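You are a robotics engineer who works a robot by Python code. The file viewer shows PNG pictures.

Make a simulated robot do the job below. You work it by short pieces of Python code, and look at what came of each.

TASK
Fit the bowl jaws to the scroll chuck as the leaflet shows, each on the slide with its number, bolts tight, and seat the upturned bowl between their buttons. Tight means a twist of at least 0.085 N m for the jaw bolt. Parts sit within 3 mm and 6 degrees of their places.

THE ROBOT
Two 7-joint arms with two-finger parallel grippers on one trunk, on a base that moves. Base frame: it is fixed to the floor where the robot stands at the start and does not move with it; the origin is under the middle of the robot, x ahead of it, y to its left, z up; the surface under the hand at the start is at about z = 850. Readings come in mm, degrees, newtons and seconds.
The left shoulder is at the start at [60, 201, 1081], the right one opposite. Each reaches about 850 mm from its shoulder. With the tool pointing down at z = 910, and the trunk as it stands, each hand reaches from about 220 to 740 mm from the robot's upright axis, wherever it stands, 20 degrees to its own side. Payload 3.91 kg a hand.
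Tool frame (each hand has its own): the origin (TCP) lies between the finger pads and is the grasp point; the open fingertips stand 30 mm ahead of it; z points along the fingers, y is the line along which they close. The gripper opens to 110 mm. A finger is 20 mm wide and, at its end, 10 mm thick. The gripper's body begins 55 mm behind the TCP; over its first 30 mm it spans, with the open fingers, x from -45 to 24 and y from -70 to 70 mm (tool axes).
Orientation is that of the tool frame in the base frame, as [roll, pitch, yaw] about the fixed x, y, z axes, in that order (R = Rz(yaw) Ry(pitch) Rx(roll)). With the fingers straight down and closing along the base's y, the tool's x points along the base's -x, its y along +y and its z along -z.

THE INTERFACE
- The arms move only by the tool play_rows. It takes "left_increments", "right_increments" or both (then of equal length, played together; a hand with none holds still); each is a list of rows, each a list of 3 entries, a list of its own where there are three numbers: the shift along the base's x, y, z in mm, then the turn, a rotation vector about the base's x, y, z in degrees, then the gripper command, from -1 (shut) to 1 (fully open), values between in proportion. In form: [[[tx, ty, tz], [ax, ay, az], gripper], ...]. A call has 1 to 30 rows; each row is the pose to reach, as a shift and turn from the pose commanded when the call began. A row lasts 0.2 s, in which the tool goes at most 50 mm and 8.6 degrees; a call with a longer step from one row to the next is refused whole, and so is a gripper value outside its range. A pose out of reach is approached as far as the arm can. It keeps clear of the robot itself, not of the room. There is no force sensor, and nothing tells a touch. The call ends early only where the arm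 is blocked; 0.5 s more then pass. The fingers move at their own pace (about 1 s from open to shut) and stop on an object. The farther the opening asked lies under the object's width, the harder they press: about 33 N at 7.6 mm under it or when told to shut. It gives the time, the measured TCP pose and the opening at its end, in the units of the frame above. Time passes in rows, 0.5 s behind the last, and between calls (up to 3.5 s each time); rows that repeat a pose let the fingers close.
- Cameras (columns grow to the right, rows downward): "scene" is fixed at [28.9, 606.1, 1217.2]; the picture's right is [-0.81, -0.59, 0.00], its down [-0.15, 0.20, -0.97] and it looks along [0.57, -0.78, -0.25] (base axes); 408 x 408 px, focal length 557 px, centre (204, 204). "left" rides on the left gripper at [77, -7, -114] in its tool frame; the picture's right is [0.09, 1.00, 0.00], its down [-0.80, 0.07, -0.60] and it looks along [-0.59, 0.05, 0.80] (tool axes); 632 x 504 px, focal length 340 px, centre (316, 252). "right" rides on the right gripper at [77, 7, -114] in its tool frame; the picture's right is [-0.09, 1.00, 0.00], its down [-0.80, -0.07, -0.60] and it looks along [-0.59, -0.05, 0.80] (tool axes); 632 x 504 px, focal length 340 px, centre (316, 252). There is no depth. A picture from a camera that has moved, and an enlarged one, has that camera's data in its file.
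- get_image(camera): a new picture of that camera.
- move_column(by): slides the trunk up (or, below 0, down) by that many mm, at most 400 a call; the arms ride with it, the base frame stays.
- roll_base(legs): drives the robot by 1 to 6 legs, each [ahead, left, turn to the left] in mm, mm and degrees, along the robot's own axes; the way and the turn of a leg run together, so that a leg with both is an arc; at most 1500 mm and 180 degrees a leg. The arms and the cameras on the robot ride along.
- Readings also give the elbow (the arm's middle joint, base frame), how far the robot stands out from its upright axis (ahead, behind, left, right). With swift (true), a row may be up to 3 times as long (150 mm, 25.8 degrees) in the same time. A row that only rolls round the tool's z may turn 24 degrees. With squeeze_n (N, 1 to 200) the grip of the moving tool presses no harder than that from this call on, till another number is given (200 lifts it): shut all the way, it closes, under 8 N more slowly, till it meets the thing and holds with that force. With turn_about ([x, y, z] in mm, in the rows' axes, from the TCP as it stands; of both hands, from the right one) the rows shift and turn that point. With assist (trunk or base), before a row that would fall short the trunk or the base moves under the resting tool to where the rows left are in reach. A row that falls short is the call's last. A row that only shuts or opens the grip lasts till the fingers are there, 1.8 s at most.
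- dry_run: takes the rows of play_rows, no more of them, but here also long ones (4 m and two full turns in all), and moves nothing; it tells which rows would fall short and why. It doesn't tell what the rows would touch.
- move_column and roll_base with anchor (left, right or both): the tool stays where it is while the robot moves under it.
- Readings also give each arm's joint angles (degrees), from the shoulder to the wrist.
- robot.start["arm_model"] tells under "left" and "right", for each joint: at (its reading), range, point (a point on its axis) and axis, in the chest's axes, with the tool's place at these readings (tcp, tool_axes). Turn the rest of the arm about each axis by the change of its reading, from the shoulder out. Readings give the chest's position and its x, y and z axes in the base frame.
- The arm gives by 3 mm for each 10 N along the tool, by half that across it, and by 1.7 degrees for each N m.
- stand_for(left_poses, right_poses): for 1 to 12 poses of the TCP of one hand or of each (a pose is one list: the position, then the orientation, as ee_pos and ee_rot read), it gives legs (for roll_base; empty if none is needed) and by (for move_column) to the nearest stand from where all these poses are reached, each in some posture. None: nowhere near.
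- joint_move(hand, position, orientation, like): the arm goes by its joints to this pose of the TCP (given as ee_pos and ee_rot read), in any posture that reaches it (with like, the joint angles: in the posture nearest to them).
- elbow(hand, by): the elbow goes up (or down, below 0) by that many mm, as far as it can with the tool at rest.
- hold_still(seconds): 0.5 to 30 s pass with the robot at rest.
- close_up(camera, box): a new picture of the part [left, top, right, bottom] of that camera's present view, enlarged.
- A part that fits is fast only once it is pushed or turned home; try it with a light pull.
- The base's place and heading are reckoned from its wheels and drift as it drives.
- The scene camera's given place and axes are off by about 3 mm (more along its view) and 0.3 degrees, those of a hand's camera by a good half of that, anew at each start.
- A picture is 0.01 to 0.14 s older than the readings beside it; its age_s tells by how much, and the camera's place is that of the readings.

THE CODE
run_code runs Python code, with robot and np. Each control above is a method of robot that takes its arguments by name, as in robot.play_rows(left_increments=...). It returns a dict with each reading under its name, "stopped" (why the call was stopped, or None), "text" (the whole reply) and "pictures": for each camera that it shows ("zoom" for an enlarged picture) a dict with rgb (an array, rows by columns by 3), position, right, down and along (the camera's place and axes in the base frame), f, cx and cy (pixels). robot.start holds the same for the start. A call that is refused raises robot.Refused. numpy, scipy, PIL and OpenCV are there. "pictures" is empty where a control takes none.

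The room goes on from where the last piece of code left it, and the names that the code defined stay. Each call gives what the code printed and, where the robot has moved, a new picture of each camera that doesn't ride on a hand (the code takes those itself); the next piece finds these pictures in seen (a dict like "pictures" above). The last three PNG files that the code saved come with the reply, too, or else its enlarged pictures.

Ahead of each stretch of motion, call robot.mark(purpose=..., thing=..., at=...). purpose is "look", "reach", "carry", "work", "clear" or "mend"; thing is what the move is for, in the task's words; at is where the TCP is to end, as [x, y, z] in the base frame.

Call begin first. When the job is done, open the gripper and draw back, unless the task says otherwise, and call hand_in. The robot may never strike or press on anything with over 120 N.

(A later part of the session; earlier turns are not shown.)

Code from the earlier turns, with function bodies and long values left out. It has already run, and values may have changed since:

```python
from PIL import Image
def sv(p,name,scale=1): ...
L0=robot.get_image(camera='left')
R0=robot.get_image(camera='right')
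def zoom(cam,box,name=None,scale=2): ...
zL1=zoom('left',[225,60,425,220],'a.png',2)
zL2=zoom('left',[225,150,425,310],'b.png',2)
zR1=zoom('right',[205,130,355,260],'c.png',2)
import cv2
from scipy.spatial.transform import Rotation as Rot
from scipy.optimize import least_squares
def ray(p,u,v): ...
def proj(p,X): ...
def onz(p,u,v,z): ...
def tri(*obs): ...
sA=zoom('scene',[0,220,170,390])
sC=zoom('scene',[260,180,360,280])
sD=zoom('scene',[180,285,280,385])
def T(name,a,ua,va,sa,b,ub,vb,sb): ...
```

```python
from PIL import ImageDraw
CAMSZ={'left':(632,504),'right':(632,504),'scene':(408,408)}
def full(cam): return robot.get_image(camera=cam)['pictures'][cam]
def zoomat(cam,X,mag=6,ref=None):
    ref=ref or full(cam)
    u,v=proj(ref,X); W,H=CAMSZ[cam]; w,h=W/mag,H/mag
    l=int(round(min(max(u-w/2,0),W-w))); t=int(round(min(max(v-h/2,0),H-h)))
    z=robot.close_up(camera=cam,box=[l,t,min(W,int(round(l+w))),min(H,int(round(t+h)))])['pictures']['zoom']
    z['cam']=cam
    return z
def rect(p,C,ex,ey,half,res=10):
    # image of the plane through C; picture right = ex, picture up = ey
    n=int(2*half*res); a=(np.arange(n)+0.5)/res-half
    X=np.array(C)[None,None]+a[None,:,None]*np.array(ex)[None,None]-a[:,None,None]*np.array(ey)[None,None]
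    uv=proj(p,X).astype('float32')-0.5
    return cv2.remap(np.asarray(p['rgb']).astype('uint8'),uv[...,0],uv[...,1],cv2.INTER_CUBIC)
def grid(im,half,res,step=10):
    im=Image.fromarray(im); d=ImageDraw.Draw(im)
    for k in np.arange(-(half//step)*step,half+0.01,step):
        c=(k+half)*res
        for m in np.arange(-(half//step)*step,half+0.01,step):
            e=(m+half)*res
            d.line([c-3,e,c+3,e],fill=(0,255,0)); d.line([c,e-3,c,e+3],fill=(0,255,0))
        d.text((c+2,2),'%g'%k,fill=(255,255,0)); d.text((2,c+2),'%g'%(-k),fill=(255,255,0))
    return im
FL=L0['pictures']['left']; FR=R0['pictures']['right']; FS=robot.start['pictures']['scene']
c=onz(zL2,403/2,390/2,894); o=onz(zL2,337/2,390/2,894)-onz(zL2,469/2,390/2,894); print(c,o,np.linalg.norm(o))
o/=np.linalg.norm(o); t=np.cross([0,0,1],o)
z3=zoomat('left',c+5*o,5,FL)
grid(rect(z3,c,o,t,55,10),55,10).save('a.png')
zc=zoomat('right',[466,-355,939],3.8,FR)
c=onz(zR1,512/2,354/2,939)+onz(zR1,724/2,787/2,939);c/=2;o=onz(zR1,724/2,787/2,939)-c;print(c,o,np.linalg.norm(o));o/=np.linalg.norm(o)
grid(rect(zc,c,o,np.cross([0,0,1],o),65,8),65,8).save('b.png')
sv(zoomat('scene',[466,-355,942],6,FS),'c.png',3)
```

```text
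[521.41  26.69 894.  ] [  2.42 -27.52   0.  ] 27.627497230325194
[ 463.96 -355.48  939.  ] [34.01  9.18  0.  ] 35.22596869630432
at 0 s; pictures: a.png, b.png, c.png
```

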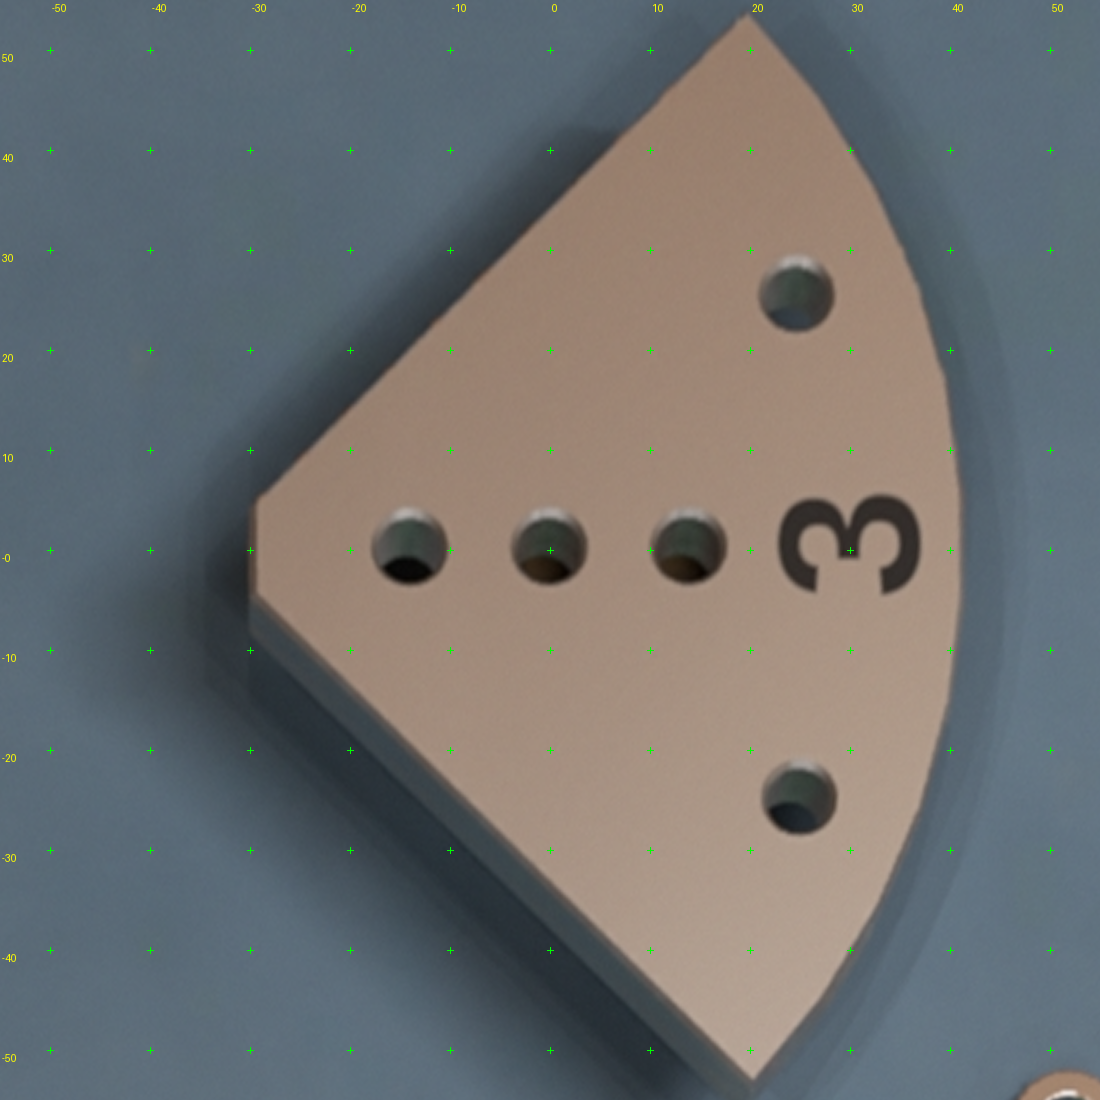

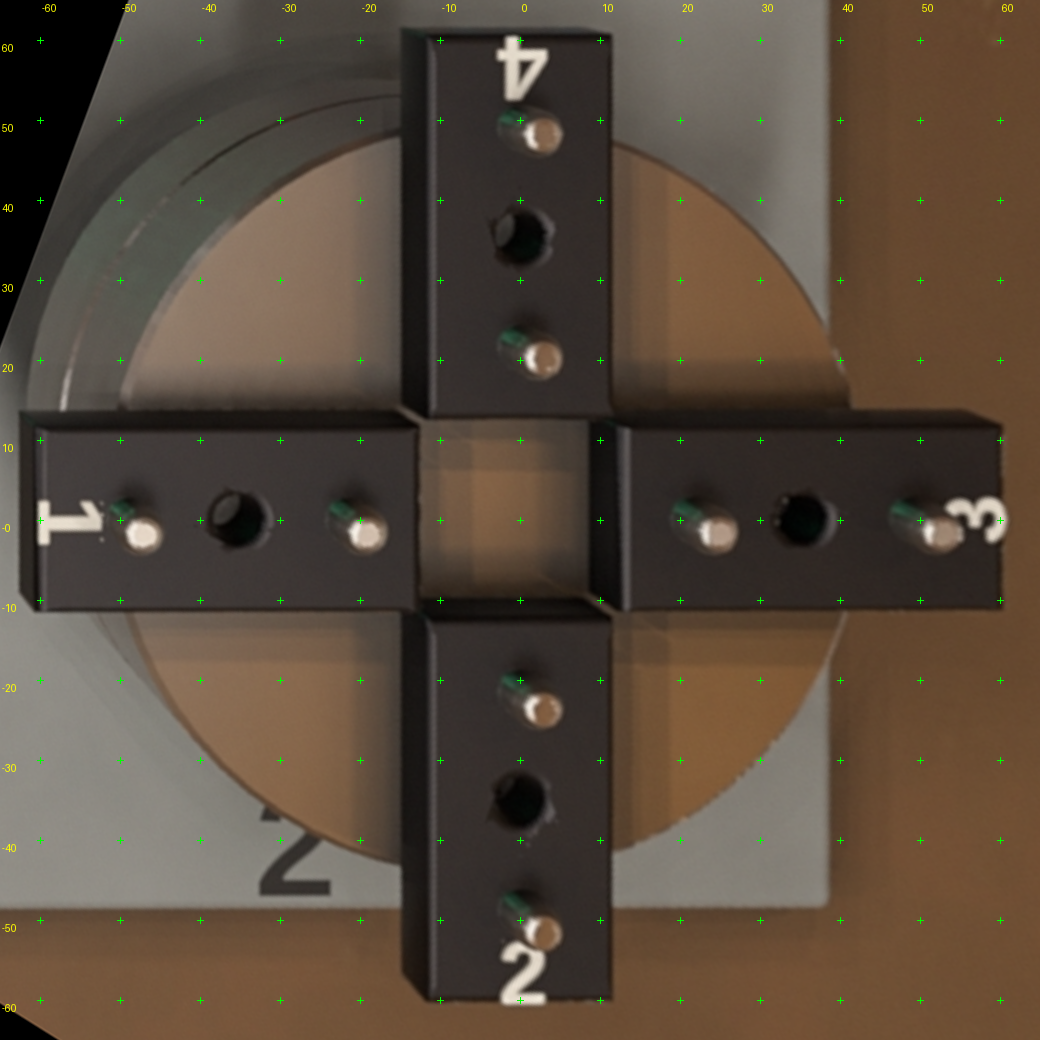

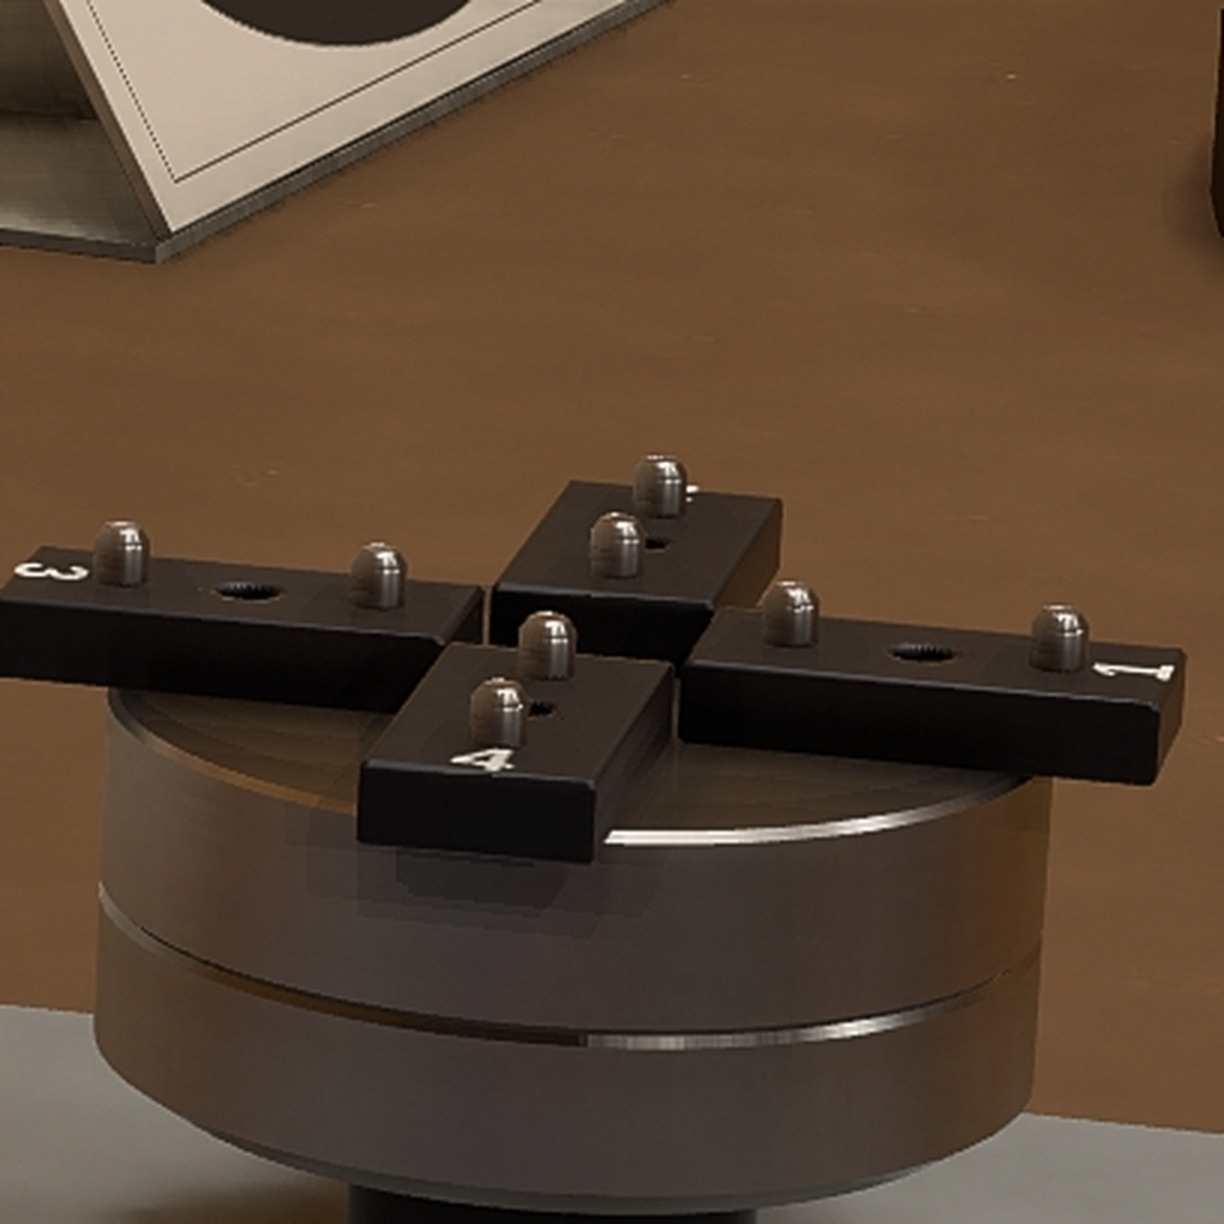

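```python
for n,uv in [('leaf L',(178,232)),('leaf R',(263,197)),('table front',(380,262)),('tray corner',(217,404)),('plate corner',(350,269))]:
    print(n,onz(FS,*uv,850))
print({k:v for k,v in L0.items() if k not in('pictures',)})
ST=dict(robot.start)
def Rm(rpy): return Rot.from_euler('xyz',rpy,degrees=True).as_matrix()
def Rz(a): return Rot.from_euler('z',a,degrees=True).as_matrix()
def Rdown(psi): return Rz(psi)@np.diag([-1.,1,-1])
def camR(p): return np.stack([p['right'],p['down'],p['along']],1)
for h,F in (('left',FL),('right',FR)):
    R=Rm(ST[h+'_ee_rot']); print(h,ST[h+'_ee_pos'],ST[h+'_ee_rot'],R.T@(F['position']-np.array(ST[h+'_ee_pos'])));print(np.round(R.T@camR(F),4).tolist())
def dry(h,poses):
    p0=np.array(ST[h+'_ee_pos']);R0_=Rm(ST[h+'_ee_rot'])
    rows=[[list(map(float,np.array(p)-p0)),list(map(float,Rot.from_matrix(R@R0_.T).as_rotvec(degrees=True))),1] for p,R in poses]
    return robot.dry_run(**{h+'_increments':rows})
r=dry('right',[([500,-150,1050],Rdown(5)),([645,138,990],Rdown(5)),([645,138,920],Rdown(5))]);print(r)
r=dry('left',[([645,138,990],Rdown(5)),([645,138,920],Rdown(5)),([645,138,1020],Rdown(5)),([425,-365,1020],Rdown(-75)),([425,-365,970],Rdown(-75))]);print(r['text'])
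zoom('scene',[190,60,290,160],'a.png',2.5)
zoom('right',[130,170,260,300],'b.png',2)
```

```text
leaf L [ 764.15 -306.63  850.  ]
leaf R [ 776.01 -696.71  850.  ]
table front [ 340.93 -382.76  850.  ]
tray corner [334.29 162.28 850.  ]
plate corner [ 372.55 -315.16  850.  ]
{'stopped': None, 'text': 'taken', 'taken': ''}
left [375.4, 50.0, 1172.1] [-180.0, -0.1, -180.0] [  80.3    -7.4  -113.66]
[[0.088, -0.8002, -0.5934], [0.9961, 0.0703, 0.0529], [-0.0006, -0.5957, 0.8033]]
right [372.0, -309.2, 1141.2] [179.9, -0.2, 180.0] [  76.6     7.7  -114.92]
[[-0.0901, -0.7998, -0.5934], [0.996, -0.0727, -0.0533], [-0.0006, -0.5958, 0.8031]]
{'stopped': None, 'text': 'right hand would fall short: row 2, 3 (row 2: the arm would meet the other arm; short by 63.0 mm and 0.0 degrees; no clear posture reaches the last pose from here; it does with the base 71.0 mm ahead and 71.0 to the left; it does with the tool turned by [23.0, -19.0, 0.0] degrees about the base axes; with assist the robot looks for a place from which the rows are in reach)', 'right hand would fall short': 'row 2, 3 (row 2: the arm would meet the other arm; short by 63.0 mm and 0.0 degrees; no clear posture reaches the last pose from here; it does with the base 71.0 mm ahead and 71.0 to the left; it does with the tool turned by [23.0, -19.0, 0.0] degrees about the base axes; with assist the robot looks for a place from which the rows are in reach)', 'pictures': {}}
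left hand would fall short: row 4, 5 (row 4: the arm would meet the other arm; short by 98.0 mm and 14.0 degrees; no clear posture reaches the last pose from here; it does with the base 200.0 mm ahead and 0.0 to the left; with assist the robot looks for a place from which the rows are in reach)
at 0 s; pictures: scene, a.png, b.png
```

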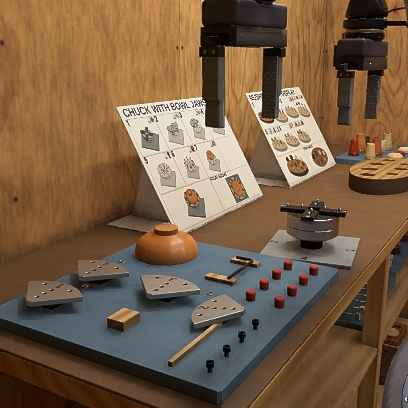

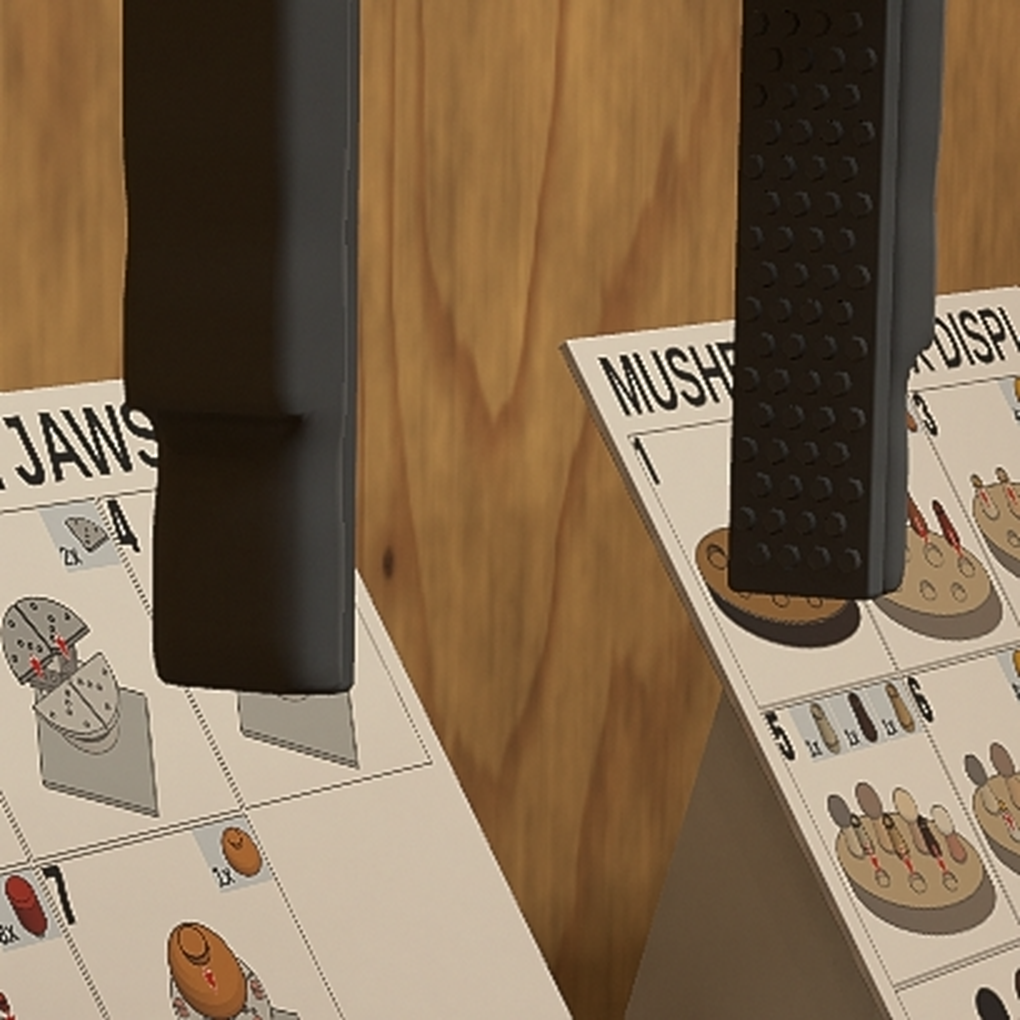

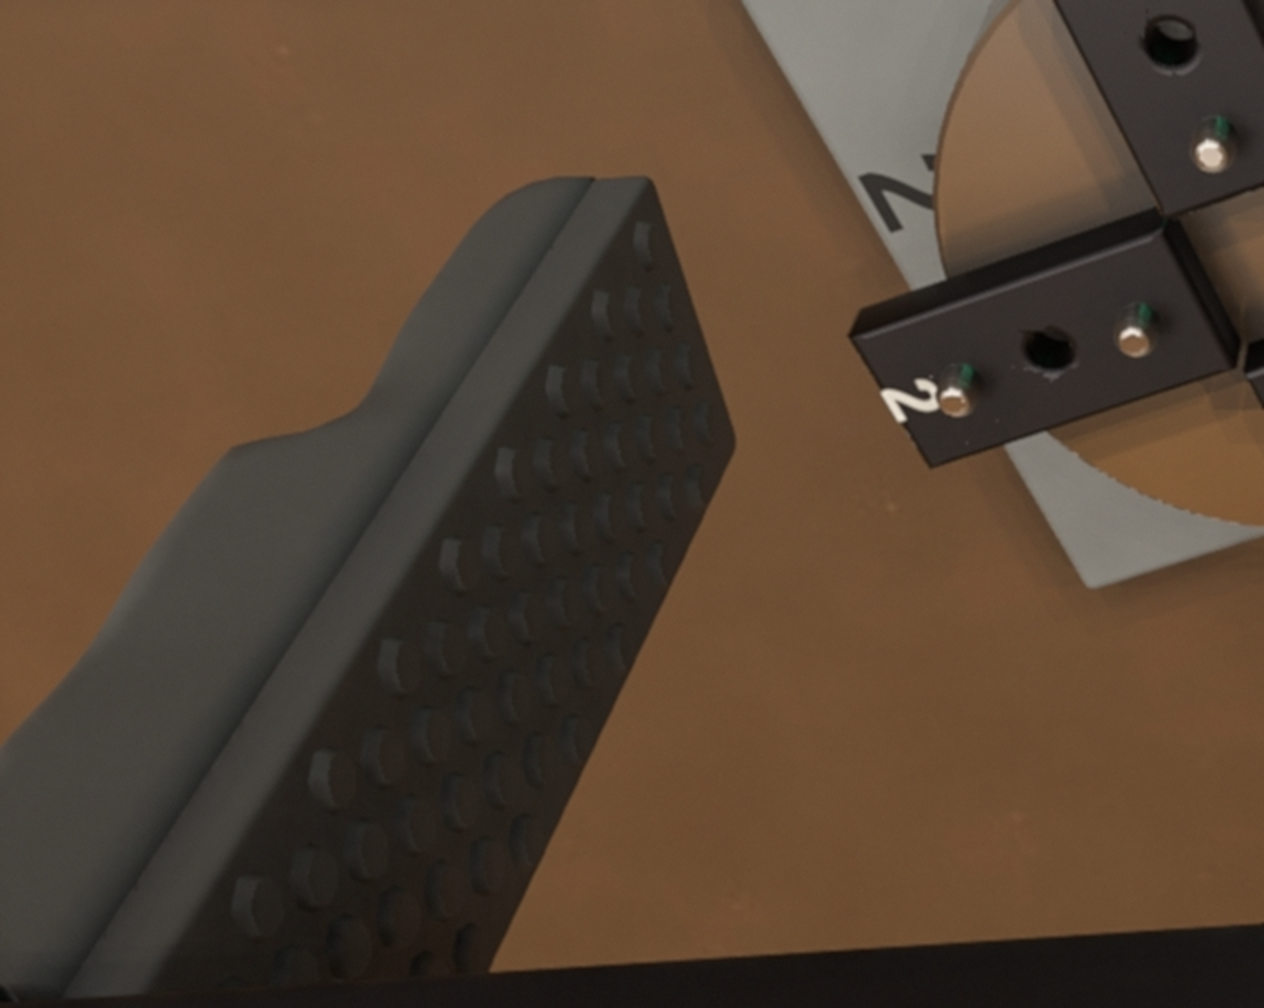

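```python
AM=robot.start['arm_model']; CH=np.array(ST['chest position'])
def fk(h,q):
    m=AM[h];p=np.array(m['tcp'],float);R=np.array(m['tool_axes']).T;pts=[]
    Rt=np.eye(3);tt=np.zeros(3)
    for i in range(7):
        a=np.array(m['axis'][i]);a=a/np.linalg.norm(a);c=np.array(m['point'][i])
        pts.append(Rt@c+tt+CH)
        Ri=Rot.from_rotvec(a*np.radians(q[i]-m['at'][i])).as_matrix()
        tt=Rt@(c-Ri@c)+tt;Rt=Rt@Ri
    return Rt@p+tt+CH,Rt@R,pts
def ik(h,p,R,q0,dz=0):
    lo,hi=np.array(AM[h]['range']).T
    def f(q):
        a,b,_=fk(h,q)
        return np.r_[a+[0,0,dz]-p,3*Rot.from_matrix(b@R.T).as_rotvec(degrees=True),0.003*(q-q0)]
    s=least_squares(f,np.clip(q0,lo+1,hi-1),bounds=(lo,hi))
    return s.x,np.linalg.norm(s.fun[:6])
for h in('right','left'):
    q0=np.array(AM[h]['at'])
    for n,p,psi in [('j1',[645,138,920],5),('j1up',[645,138,1020],5),('j4',[654,34,920],5),('j4',[654,34,920],170),('w',[684,-54,900],0),('w',[690,65,900],0),('bolt',[355,143,910],0),('ch1',[425,-365,970],-75),('ch3',[505,-345,970],105),('ch4',[455,-315,970],-165),('ch2',[476,-395,970],15)]:
        q,e=ik(h,np.array(p,float),Rdown(psi),q0); print(h,n,psi,q.round(0),round(e,1))
```

```text
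right j1 5 [-30.  95.   6.   2. -23.  88.  26.] 17.6
right j1up 5 [-32.  87.   6.   2. -24.  95.  26.] 26.7
right j4 5 [-20.  84.   8.  20. -27.  85.  21.] 0.0
right j4 170 [ -19.   84.   19.   20.  -37.   86. -142.] 0.0
right w 0 [-12.  84.   8.  19. -27.  83.  18.] 0.0
right w 0 [-22.  95.   4.   2. -22.  85.  23.] 21.9
right bolt 0 [-44.  58.   6.  91. -25.  49.  67.] 0.0
right ch1 -75 [ 14.  21.  -5. 102. -22.  52.  69.] 0.0
right ch3 105 [ 32.  35.  28.  86. -40.  65. -96.] 0.0
right ch4 -165 [-13.  29. -32.  99.  -6.  51. 154.] 0.0
right ch2 15 [ 28.  29.  11.  88. -29.  60. -19.] 0.0
left j1 5 [-10.  64.  -7.  50. -15.  69.  18.] 0.0
left j1up 5 [-13.  59.  -7.  43. -14.  82.  17.] 0.0
left j4 5 [-18.  74.  -6.  36. -14.  76.  25.] 0.0
left j4 170 [-32.  85. -67.  36.  48.  81. 172.] 0.0
left w 0 [-22.  95.  -5.   2. -13.  87.  23.] 15.8
left w 0 [-13.  85.  -5.  15. -15.  85.  14.] 0.0
left bolt 0 [-24.  30. -13. 125. -25.  32.  34.] 0.0
left ch1 -75 [-57.  98.   1.   2. -12.  92. -18.] 19.7
left ch3 105 [-51.  97.  -5.   2.  -7.  87. 156.] 39.3
left ch4 -165 [ -53.   97.   -0.    2.  -12.   96. -112.] 4.6
left ch2 15 [-55.  98.   3.   2. -14.  83.  70.] 53.6
at 0 s; pictures: none, as the robot has not moved
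```

```python
def rpy(R): return [float(v) for v in Rot.from_matrix(R).as_euler('xyz',degrees=True)]
P=[([645,138,920],5),([645,138,1020],5),([654,34,920],5),([684,-54,900],0),([690,65,900],0),([690,65,1000],0),([355,143,910],0),([425,-365,970],-75),([505,-345,1030],105),([455,-315,970],-165),([476,-420,1030],15),([530,-370,1030],15)]
for h in('left','right'):
    r=robot.stand_for(**{h+'_poses':[list(map(float,p))+rpy(Rdown(a)) for p,a in P]});print(h,r['text'])
zoom('scene',[308,258,408,408],'a.png',2)
def gam(p,g=0.5): return Image.fromarray((255*(np.asarray(p['rgb'])/255.)**g).astype('uint8'))
gam(FL).resize((1264,1008)).save('b.png');gam(FR).resize((1264,1008)).save('c.png')
```

```text
left legs: [[0.0, -75.0, 0.0], [0.0, 0.0, -60.0]]
by: 0.0
right legs: [[0.0, 0.0, 60.0]]
by: 0.0
at 0 s; pictures: scene, a.png, b.png, c.png
```

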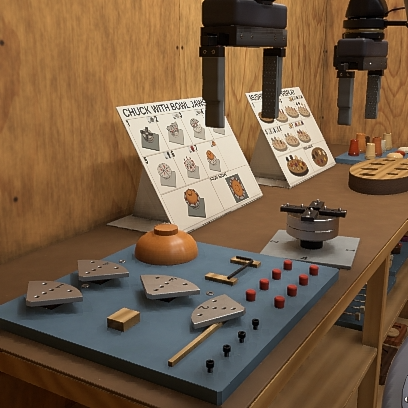

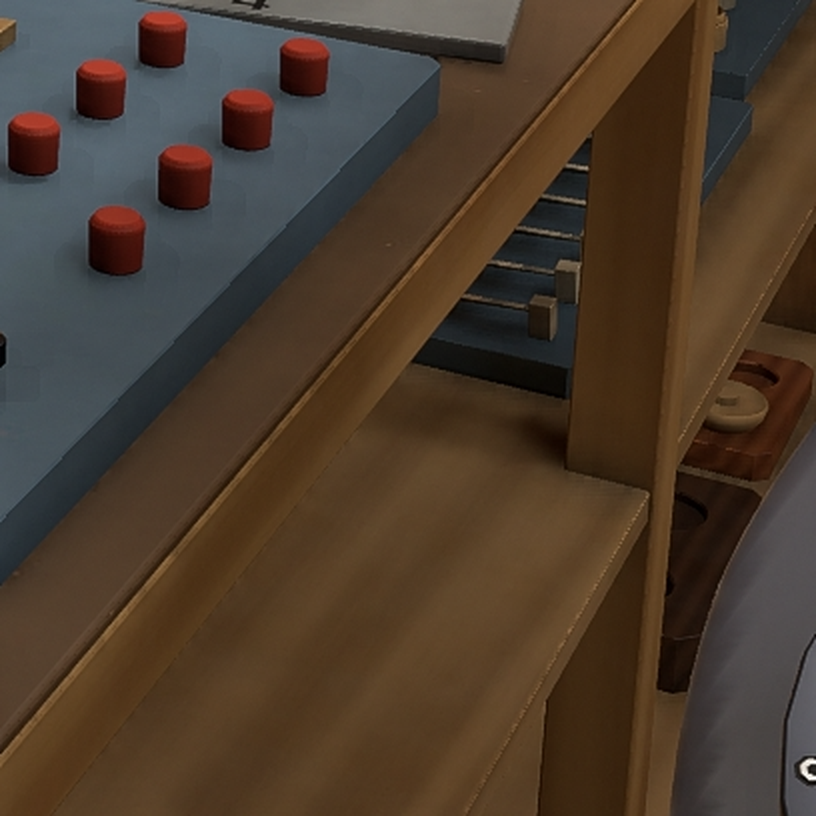

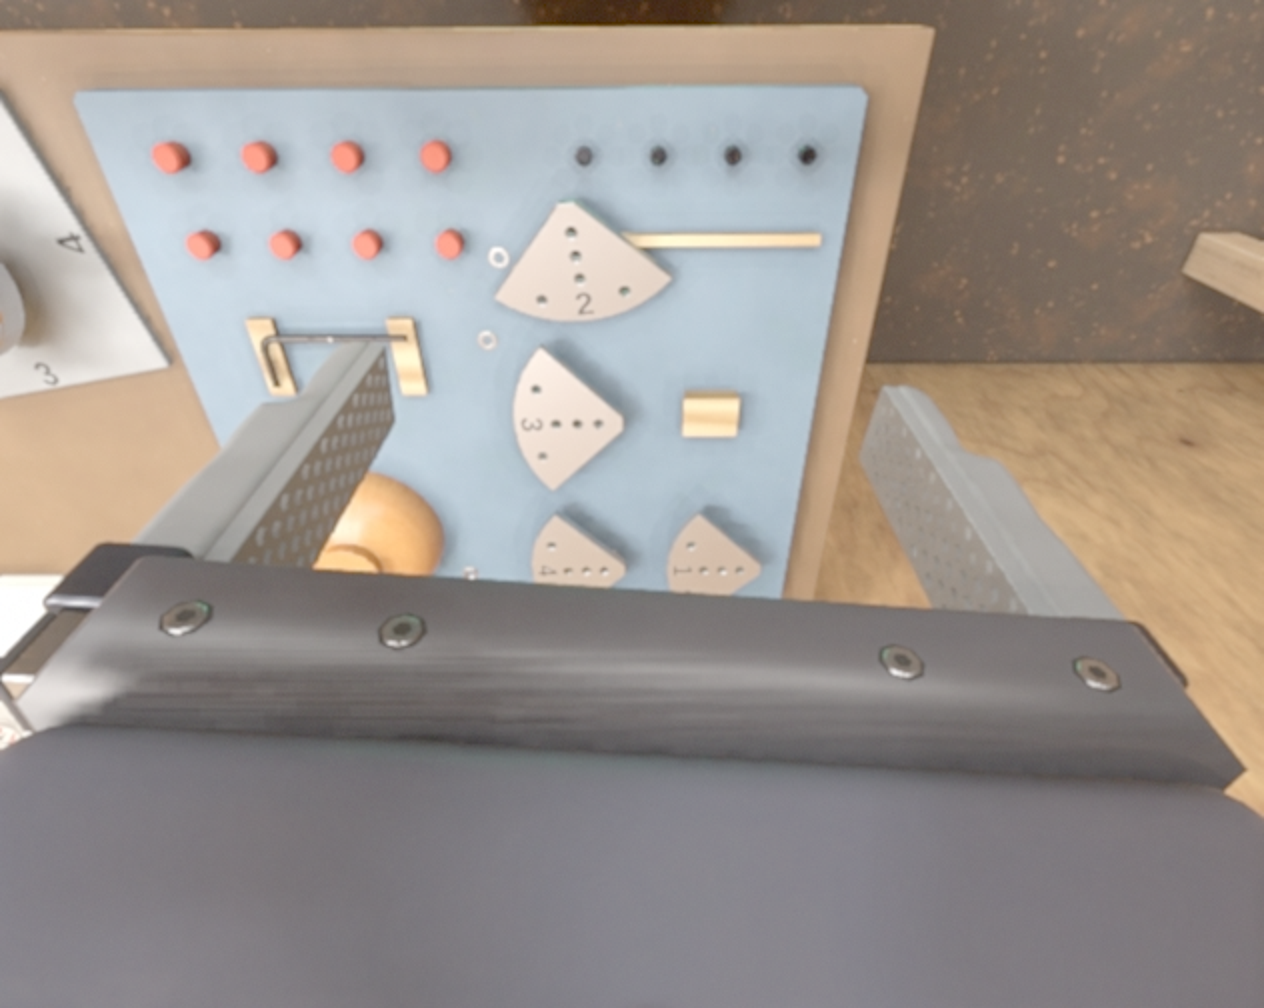

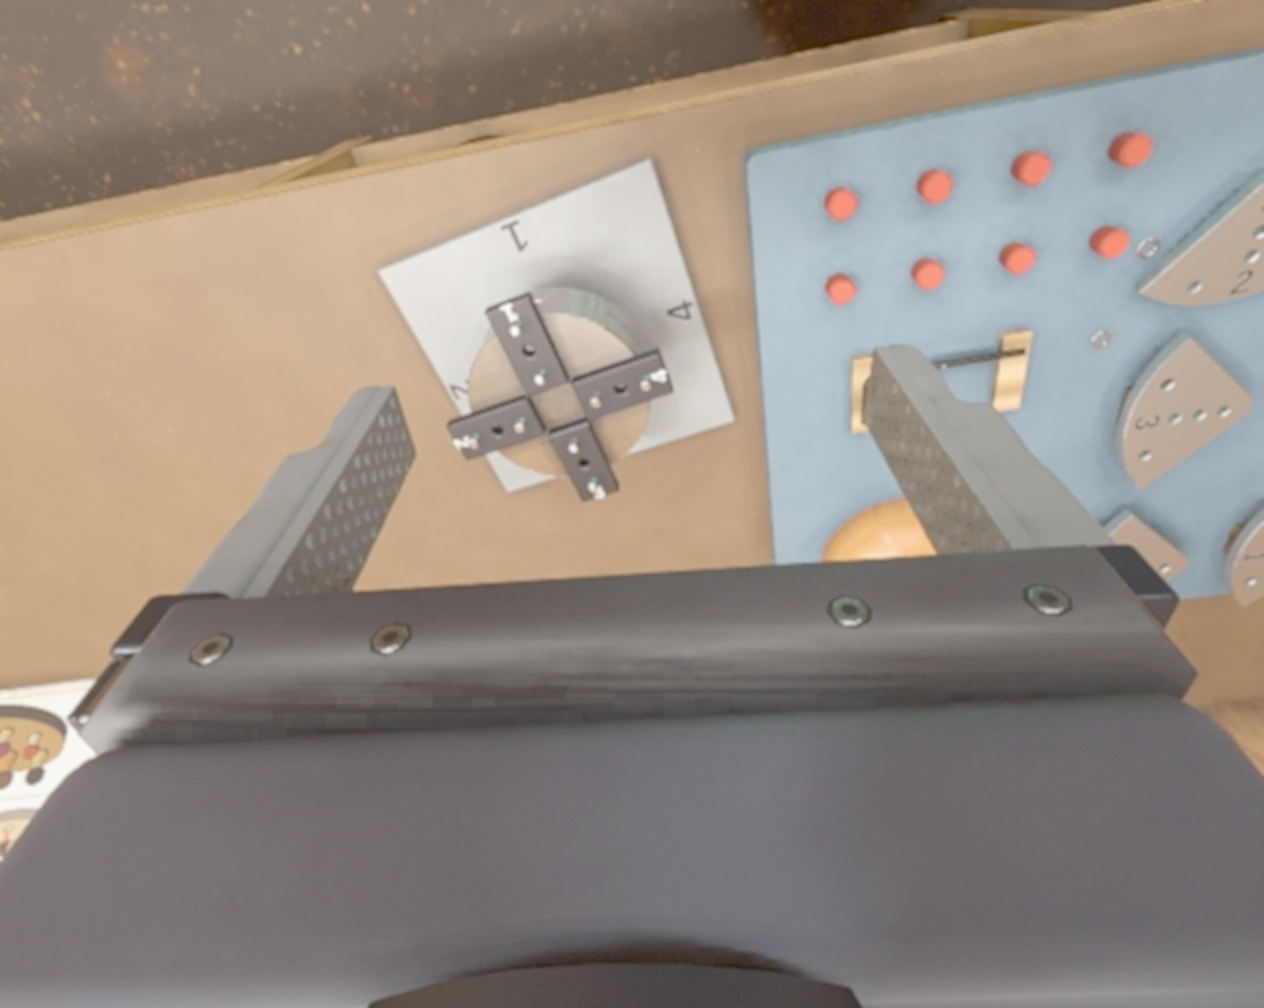

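```python
for x in (720,760,800,850,900,1000):
    r=robot.stand_for(right_poses=[[x,-200,920]+rpy(Rdown(0))]);print(x,r['text'].replace('\n',' '))
for x in (700,720,760,800):
    r=robot.stand_for(right_poses=[[x,-250,920]+rpy(Rdown(0))],left_poses=[[x,150,920]+rpy(Rdown(0))]);print('both',x,r['text'].replace('\n',' '))
print(onz(sA,512/2.5,395/2.5,874),onz(sA,733/2.5,247/2.5,874))
for uv in [(0,28),(466,13),(632,0)]:print(onz(FL,uv[0],uv[1] if uv[0] else 14,850))
```

```text
720 legs: [[0.0, -75.0, 0.0], [0.0, 0.0, 60.0]] by: 0.0
760 legs: [[75.0, -150.0, 0.0], [0.0, 0.0, 60.0]] by: -200.0
800 legs: [[75.0, -300.0, 0.0], [0.0, 0.0, 90.0]] by: 0.0
850 legs: [[525.0, 525.0, 0.0]] by: 0.0
900 legs: [[525.0, 525.0, 0.0]] by: 0.0
1000 legs: None by: None
both 700 legs: [[75.0, -150.0, 0.0]] by: 0.0
both 720 legs: [[75.0, -150.0, 0.0]] by: 0.0
both 760 legs: [[525.0, 525.0, 0.0], [0.0, 0.0, -15.0]] by: 0.0
both 800 legs: [[525.0, 525.0, 0.0]] by: 0.0
[657.52  58.52 874.  ] [688.48 -55.39 874.  ]
[ 335.51 -286.72  850.  ]
[291.6  200.69 850.  ]
[265.87 367.38 850.  ]
at 0 s; pictures: scene
```

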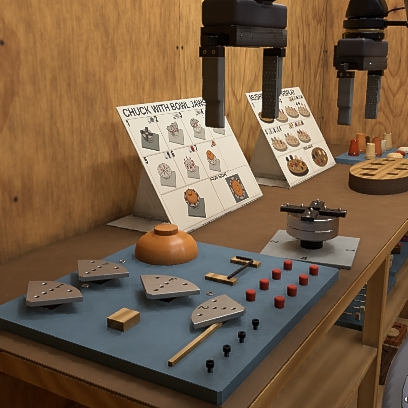

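```python
robot.mark(purpose='reach',thing='bowl jaw 1',at=[645,138,990])
r=robot.roll_base(legs=[[45,-180,0]]);print(r['text']);ST=dict(r)
FL1=full('left');FR1=full('right')
for h,F in (('left',FL1),('right',FR1)):
    R=Rm(ST[h+'_ee_rot']); print(h,R.T@(F['position']-np.array(ST[h+'_ee_pos'])));print(np.round(R.T@camR(F),4).tolist())
sv(FL1,'a.png',2)
zoom('scene',[178,92,246,160],'b.png',2.5)
```

```text
time: 1.9
left_ee_pos: [419.2, -131.5, 1172.3]
left_ee_rot: [179.9, -0.1, -179.9]
left_finger_gap: 110.2
left_joint angles: [-42.2, 17.2, -5.4, 90.7, -14.4, 84.6, 39.8]
left_elbow: [178.5, 66.3, 1404.7]
right_ee_pos: [416.5, -491.3, 1140.0]
right_ee_rot: [179.9, -0.2, -179.9]
right_finger_gap: 110.0
right_joint angles: [16.2, 0.5, 14.4, 99.0, -20.4, 80.5, 1.7]
right_elbow: [108.3, -502.0, 1398.6]
trunk travel left (down, up): [-525.0, 65.0]
robot x, y, heading: [46.2, -178.8, -0.0]
stands out: [427.0, 287.0, 319.0, 380.0]
chest position: [46.9, -182.8, 1081.2]
chest axes: [[1.0, 0.0015, -0.0014], [-0.0015, 1.0, 0.001], [0.0014, -0.001, 1.0]]
left [  76.71   -8.27 -113.58]
[[0.0867, -0.8015, -0.5917], [0.9963, 0.0693, 0.052], [-0.0007, -0.594, 0.8046]]
right [  74.79    6.33 -115.53]
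[[-0.0884, -0.8007, -0.5925], [0.996, -0.0713, -0.0524], [-0.0002, -0.5948, 0.8037]]
at 2 s; pictures: scene, a.png, b.png
```

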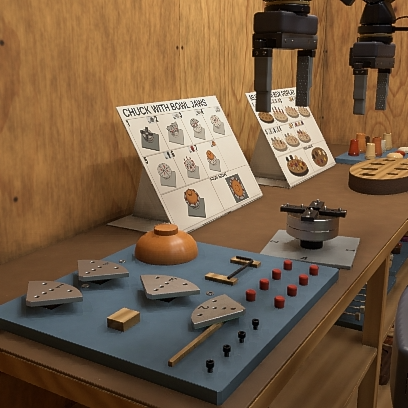

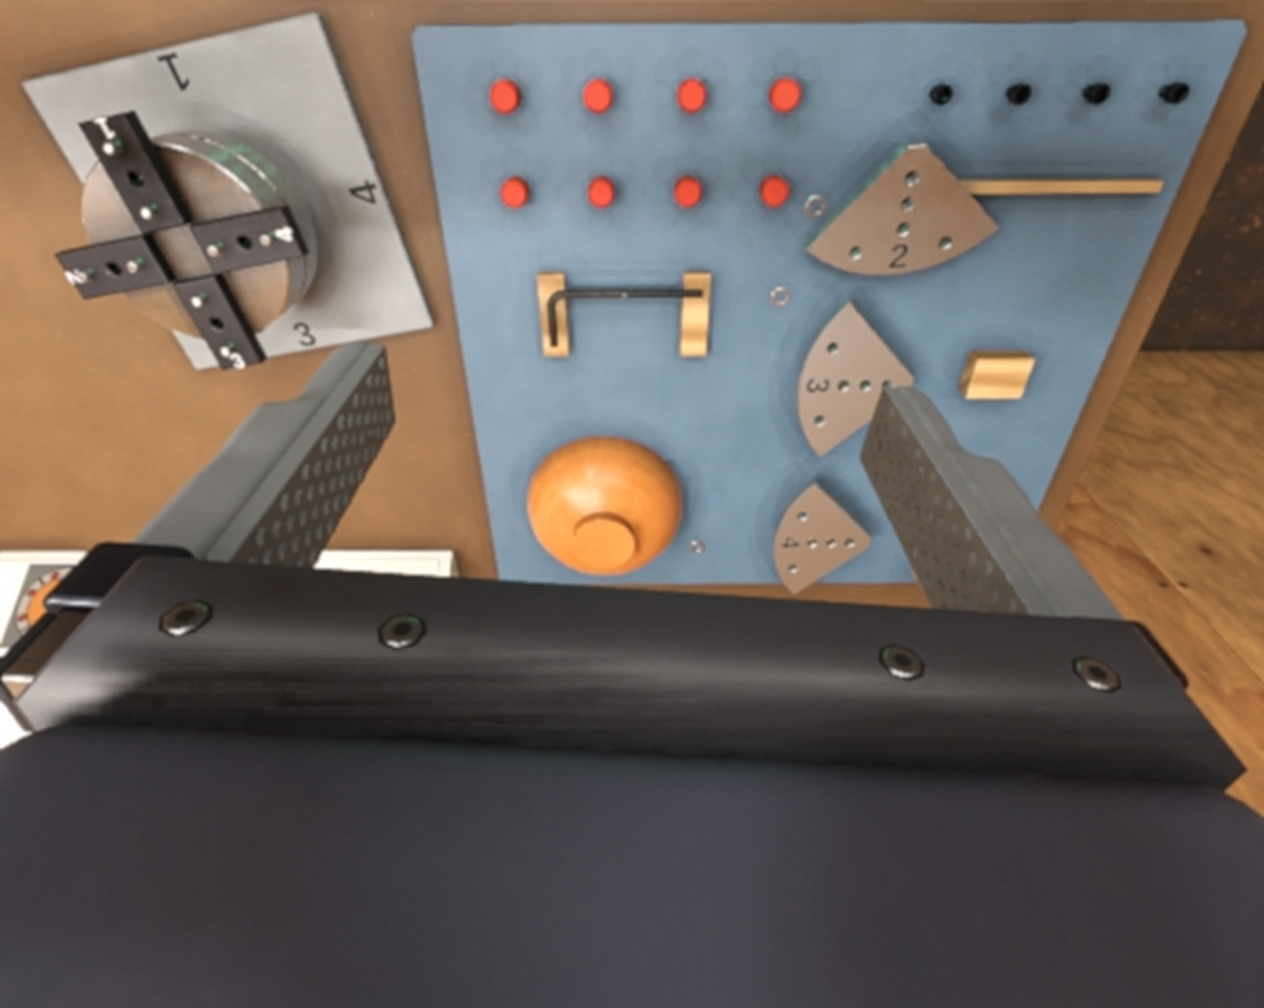

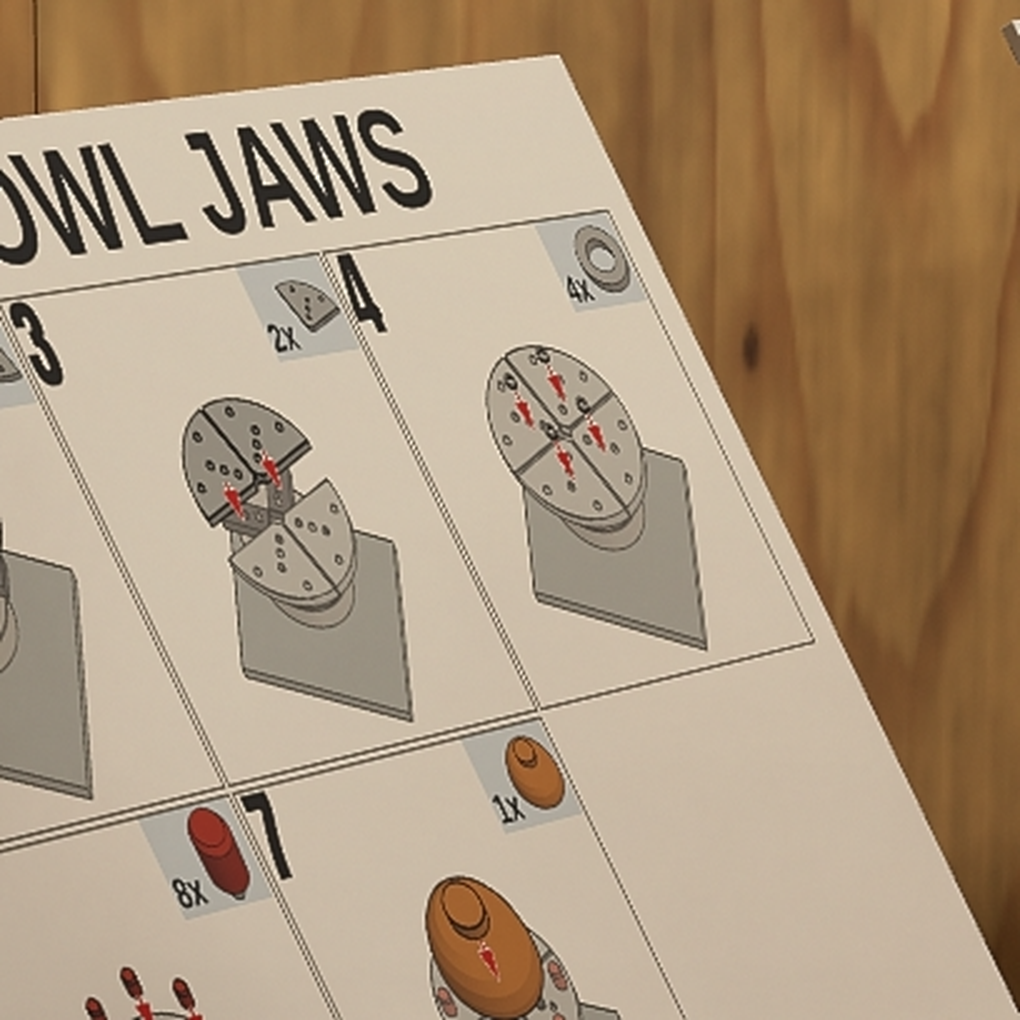

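```python
for a,b in ((FL,FL1),(FR,FR1)):
    print(a['position'],b['position'],b['position']-a['position'],Rot.from_matrix(camR(b)@camR(a).T).as_rotvec(degrees=True))
for s in (robot.start,ST):
    print([ (h,np.round(fk(h,s[h+'_joint angles'])[0]-CH+np.array(s['chest position'])-np.array(s[h+'_ee_pos']),1)) for h in('left','right')])
a=full('left');print(a['position'],a['along'].tolist(),FL1['along'].tolist())
z=zoomat('left',[466,-355,939],3,FL1);print(z['position'],z['along'].tolist())
sv(FR1,'a.png',2)
```

```text
[ 295.3   42.6 1285.9] [ 342.7 -140.1 1286. ] [  47.4 -182.7    0.1] [0.09 0.12 0.02]
[ 295.8 -301.7 1256.4] [ 342.1 -485.3 1255.8] [  46.3 -183.6   -0.6] [-0.01  0.07  0.19]
[('left', array([-2.4,  1.3,  0.9])), ('right', array([-1.6,  1. ,  0.2]))]
[('left', array([-0.8, -0.6,  1.8])), ('right', array([-0.6, -0.1,  2.7]))]
[ 342.7 -140.1 1286. ] [0.5902, 0.0544, -0.8055] [0.5902, 0.0544, -0.8055]
[ 342.7 -140.1 1286. ] [0.5902, 0.0544, -0.8055]
at 2 s; pictures: a.png
```

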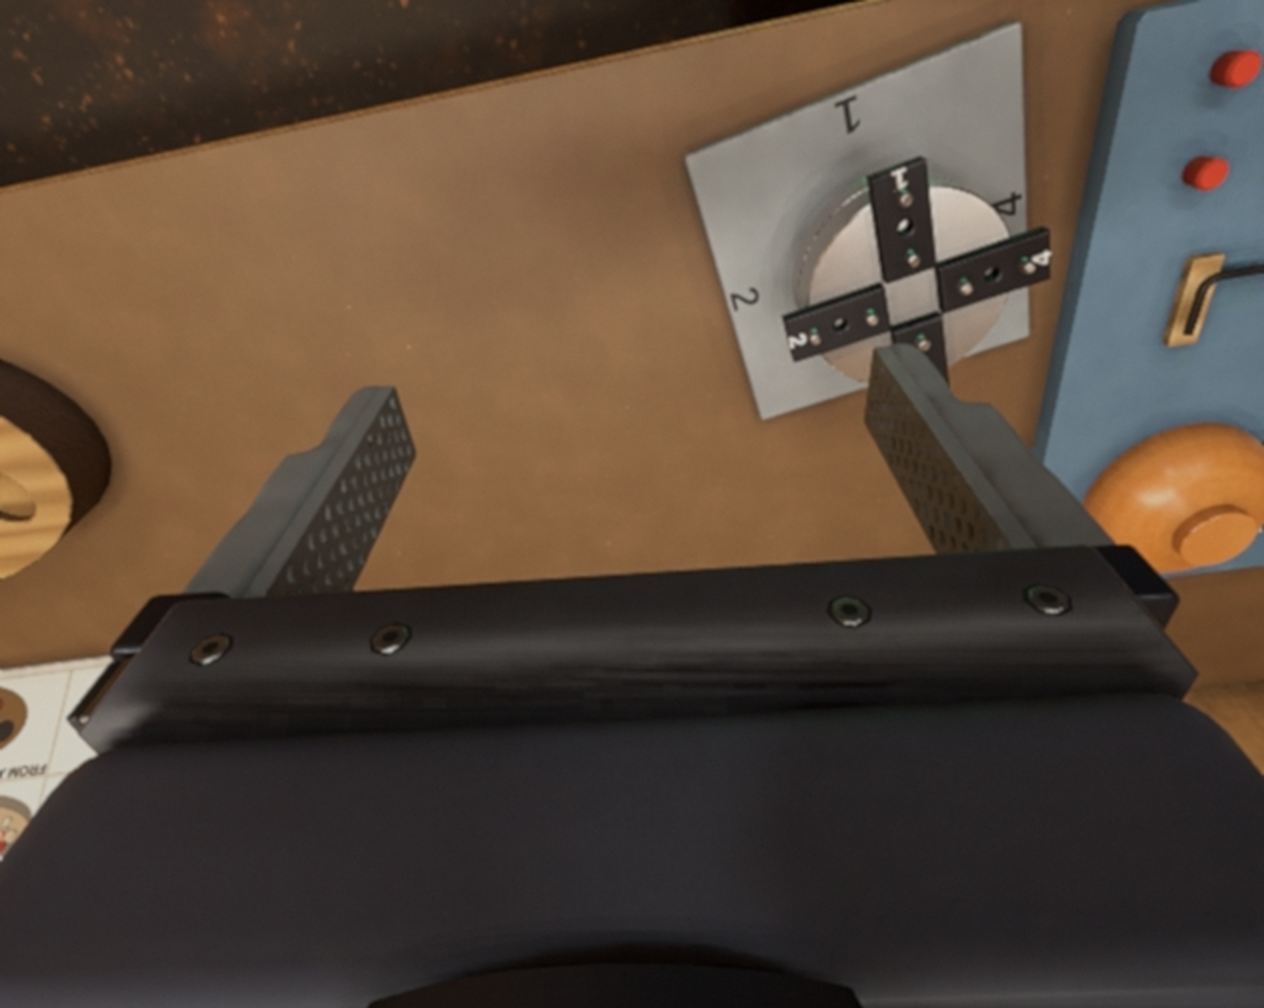

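```python
STN=[]
def station(cam,items,tag='',pre=False):
    F=full(cam); s=dict(cam=cam,full=F,pics={},tag=tag,pre=pre,obs={},cmd=(CMD[cam][0].copy(),CMD[cam][1].copy()) if cam in CMD else None)
    for n,(X,size) in items.items():
        d=(np.array(X)-F['position'])@F['along']; W,H=CAMSZ[cam]
        mag=float(np.clip(H/(size*F['f']/d),1,6))
        s['pics'][n]=zoomat(cam,X,mag,F) if mag>1.05 else F
    STN.append(s); return s
MOUNT={'left':(np.array([77.,-7,-114]),np.array([[0.0872,-0.8009,-0.5925],[0.9962,0.0701,0.0518],[0,-0.5948,0.8039]])),
       'right':(np.array([77.,7,-114]),np.array([[-0.0872,-0.8009,-0.5925],[0.9962,-0.0701,-0.0518],[0,-0.5948,0.8039]]))}
for h in MOUNT: MOUNT[h]=(MOUNT[h][0],Rot.from_matrix(MOUNT[h][1]).as_matrix())
def tool_from_cam(h,F):
    R=Rot.from_matrix(camR(F)).as_matrix()@MOUNT[h][1].T
    return F['position']-R@MOUNT[h][0],R
CMD={}
for h,F in(('left',FL1),('right',FR1)):
    p,R=tool_from_cam(h,F); print(h,p,rpy(R)); CMD[h]=[p,Rdown(0)]
GRIP={'left':1.0,'right':1.0}
CHK=np.array([465,-355,939.])
s=station('left',{'chuck':(CHK,130),'j2':([422,22,887],110),'j3':([523,22,894],110),'j4':([653,35,894],110),'bowl':([650,-130,890],140),'key':([490,-140,880],130),'butA':([400,-170,885],110),'butB':([395,-80,885],110)},'start2')
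s=station('right',{'chuck':(CHK,130)},'start2')
s=station('scene',{'chuck':(CHK,130),'j2':([422,22,887],125),'j3':([523,22,894],125),'j4':([653,35,894],125),'j1':([644,139,894],125)},'scene')
STN.append(dict(cam='left',full=FL,pics={'j2':zL1,'j3':z3,'j4':zL2,'j1':zL2},tag='start',pre=True,obs={},cmd=None))
STN.append(dict(cam='right',full=FR,pics={'chuck':zc},tag='start',pre=True,obs={},cmd=None))
def Ry(a): return Rot.from_euler('y',a,degrees=True).as_matrix()
def dry(h,poses):
    p0,R0_=CMD[h]
    rows=[[list(map(float,np.array(p)-p0)),list(map(float,Rot.from_matrix(R@R0_.T).as_rotvec(degrees=True))),1] for p,R in poses]
    return robot.dry_run(**{h+'_increments':rows})['text']
az=70; el=25; D=430
camp=CHK+[0,0,8]+D*np.array([-np.cos(np.radians(el))*np.cos(np.radians(az)),-np.cos(np.radians(el))*np.sin(np.radians(az)),np.sin(np.radians(el))])
Robs=Rz(az)@Ry(-38)@np.diag([-1.,1,-1]); pobs=camp-Robs@MOUNT['right'][0]
print(camp,pobs,Robs[:,2],pobs+30*Robs[:,2])
print(dry('right',[(pobs,Robs)]))
print(dry('left',[([645,138,985],Rdown(5)),([645,138,920],Rdown(5))]))
sv(STN[0]['pics']['chuck'],'a.png',2);sv(STN[1]['pics']['chuck'],'b.png',2);sv(STN[0]['pics']['key'],'c.png',2)
```

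```text
left [ 419.37 -132.74 1171.8 ] [179.86560705005536, -0.16027265196238513, -179.92995663949236]
right [ 418.72 -492.05 1141.53] [179.89040955650609, -0.192723306836486, -179.9733421159867]
[ 331.71 -721.21 1128.73] [ 383.05 -600.63 1086.3 ] [ 0.21  0.58 -0.79] [ 389.36 -583.28 1062.66]
every row is in reach
every row is in reach
at 2 s; pictures: scene, a.png, b.png, c.png
```

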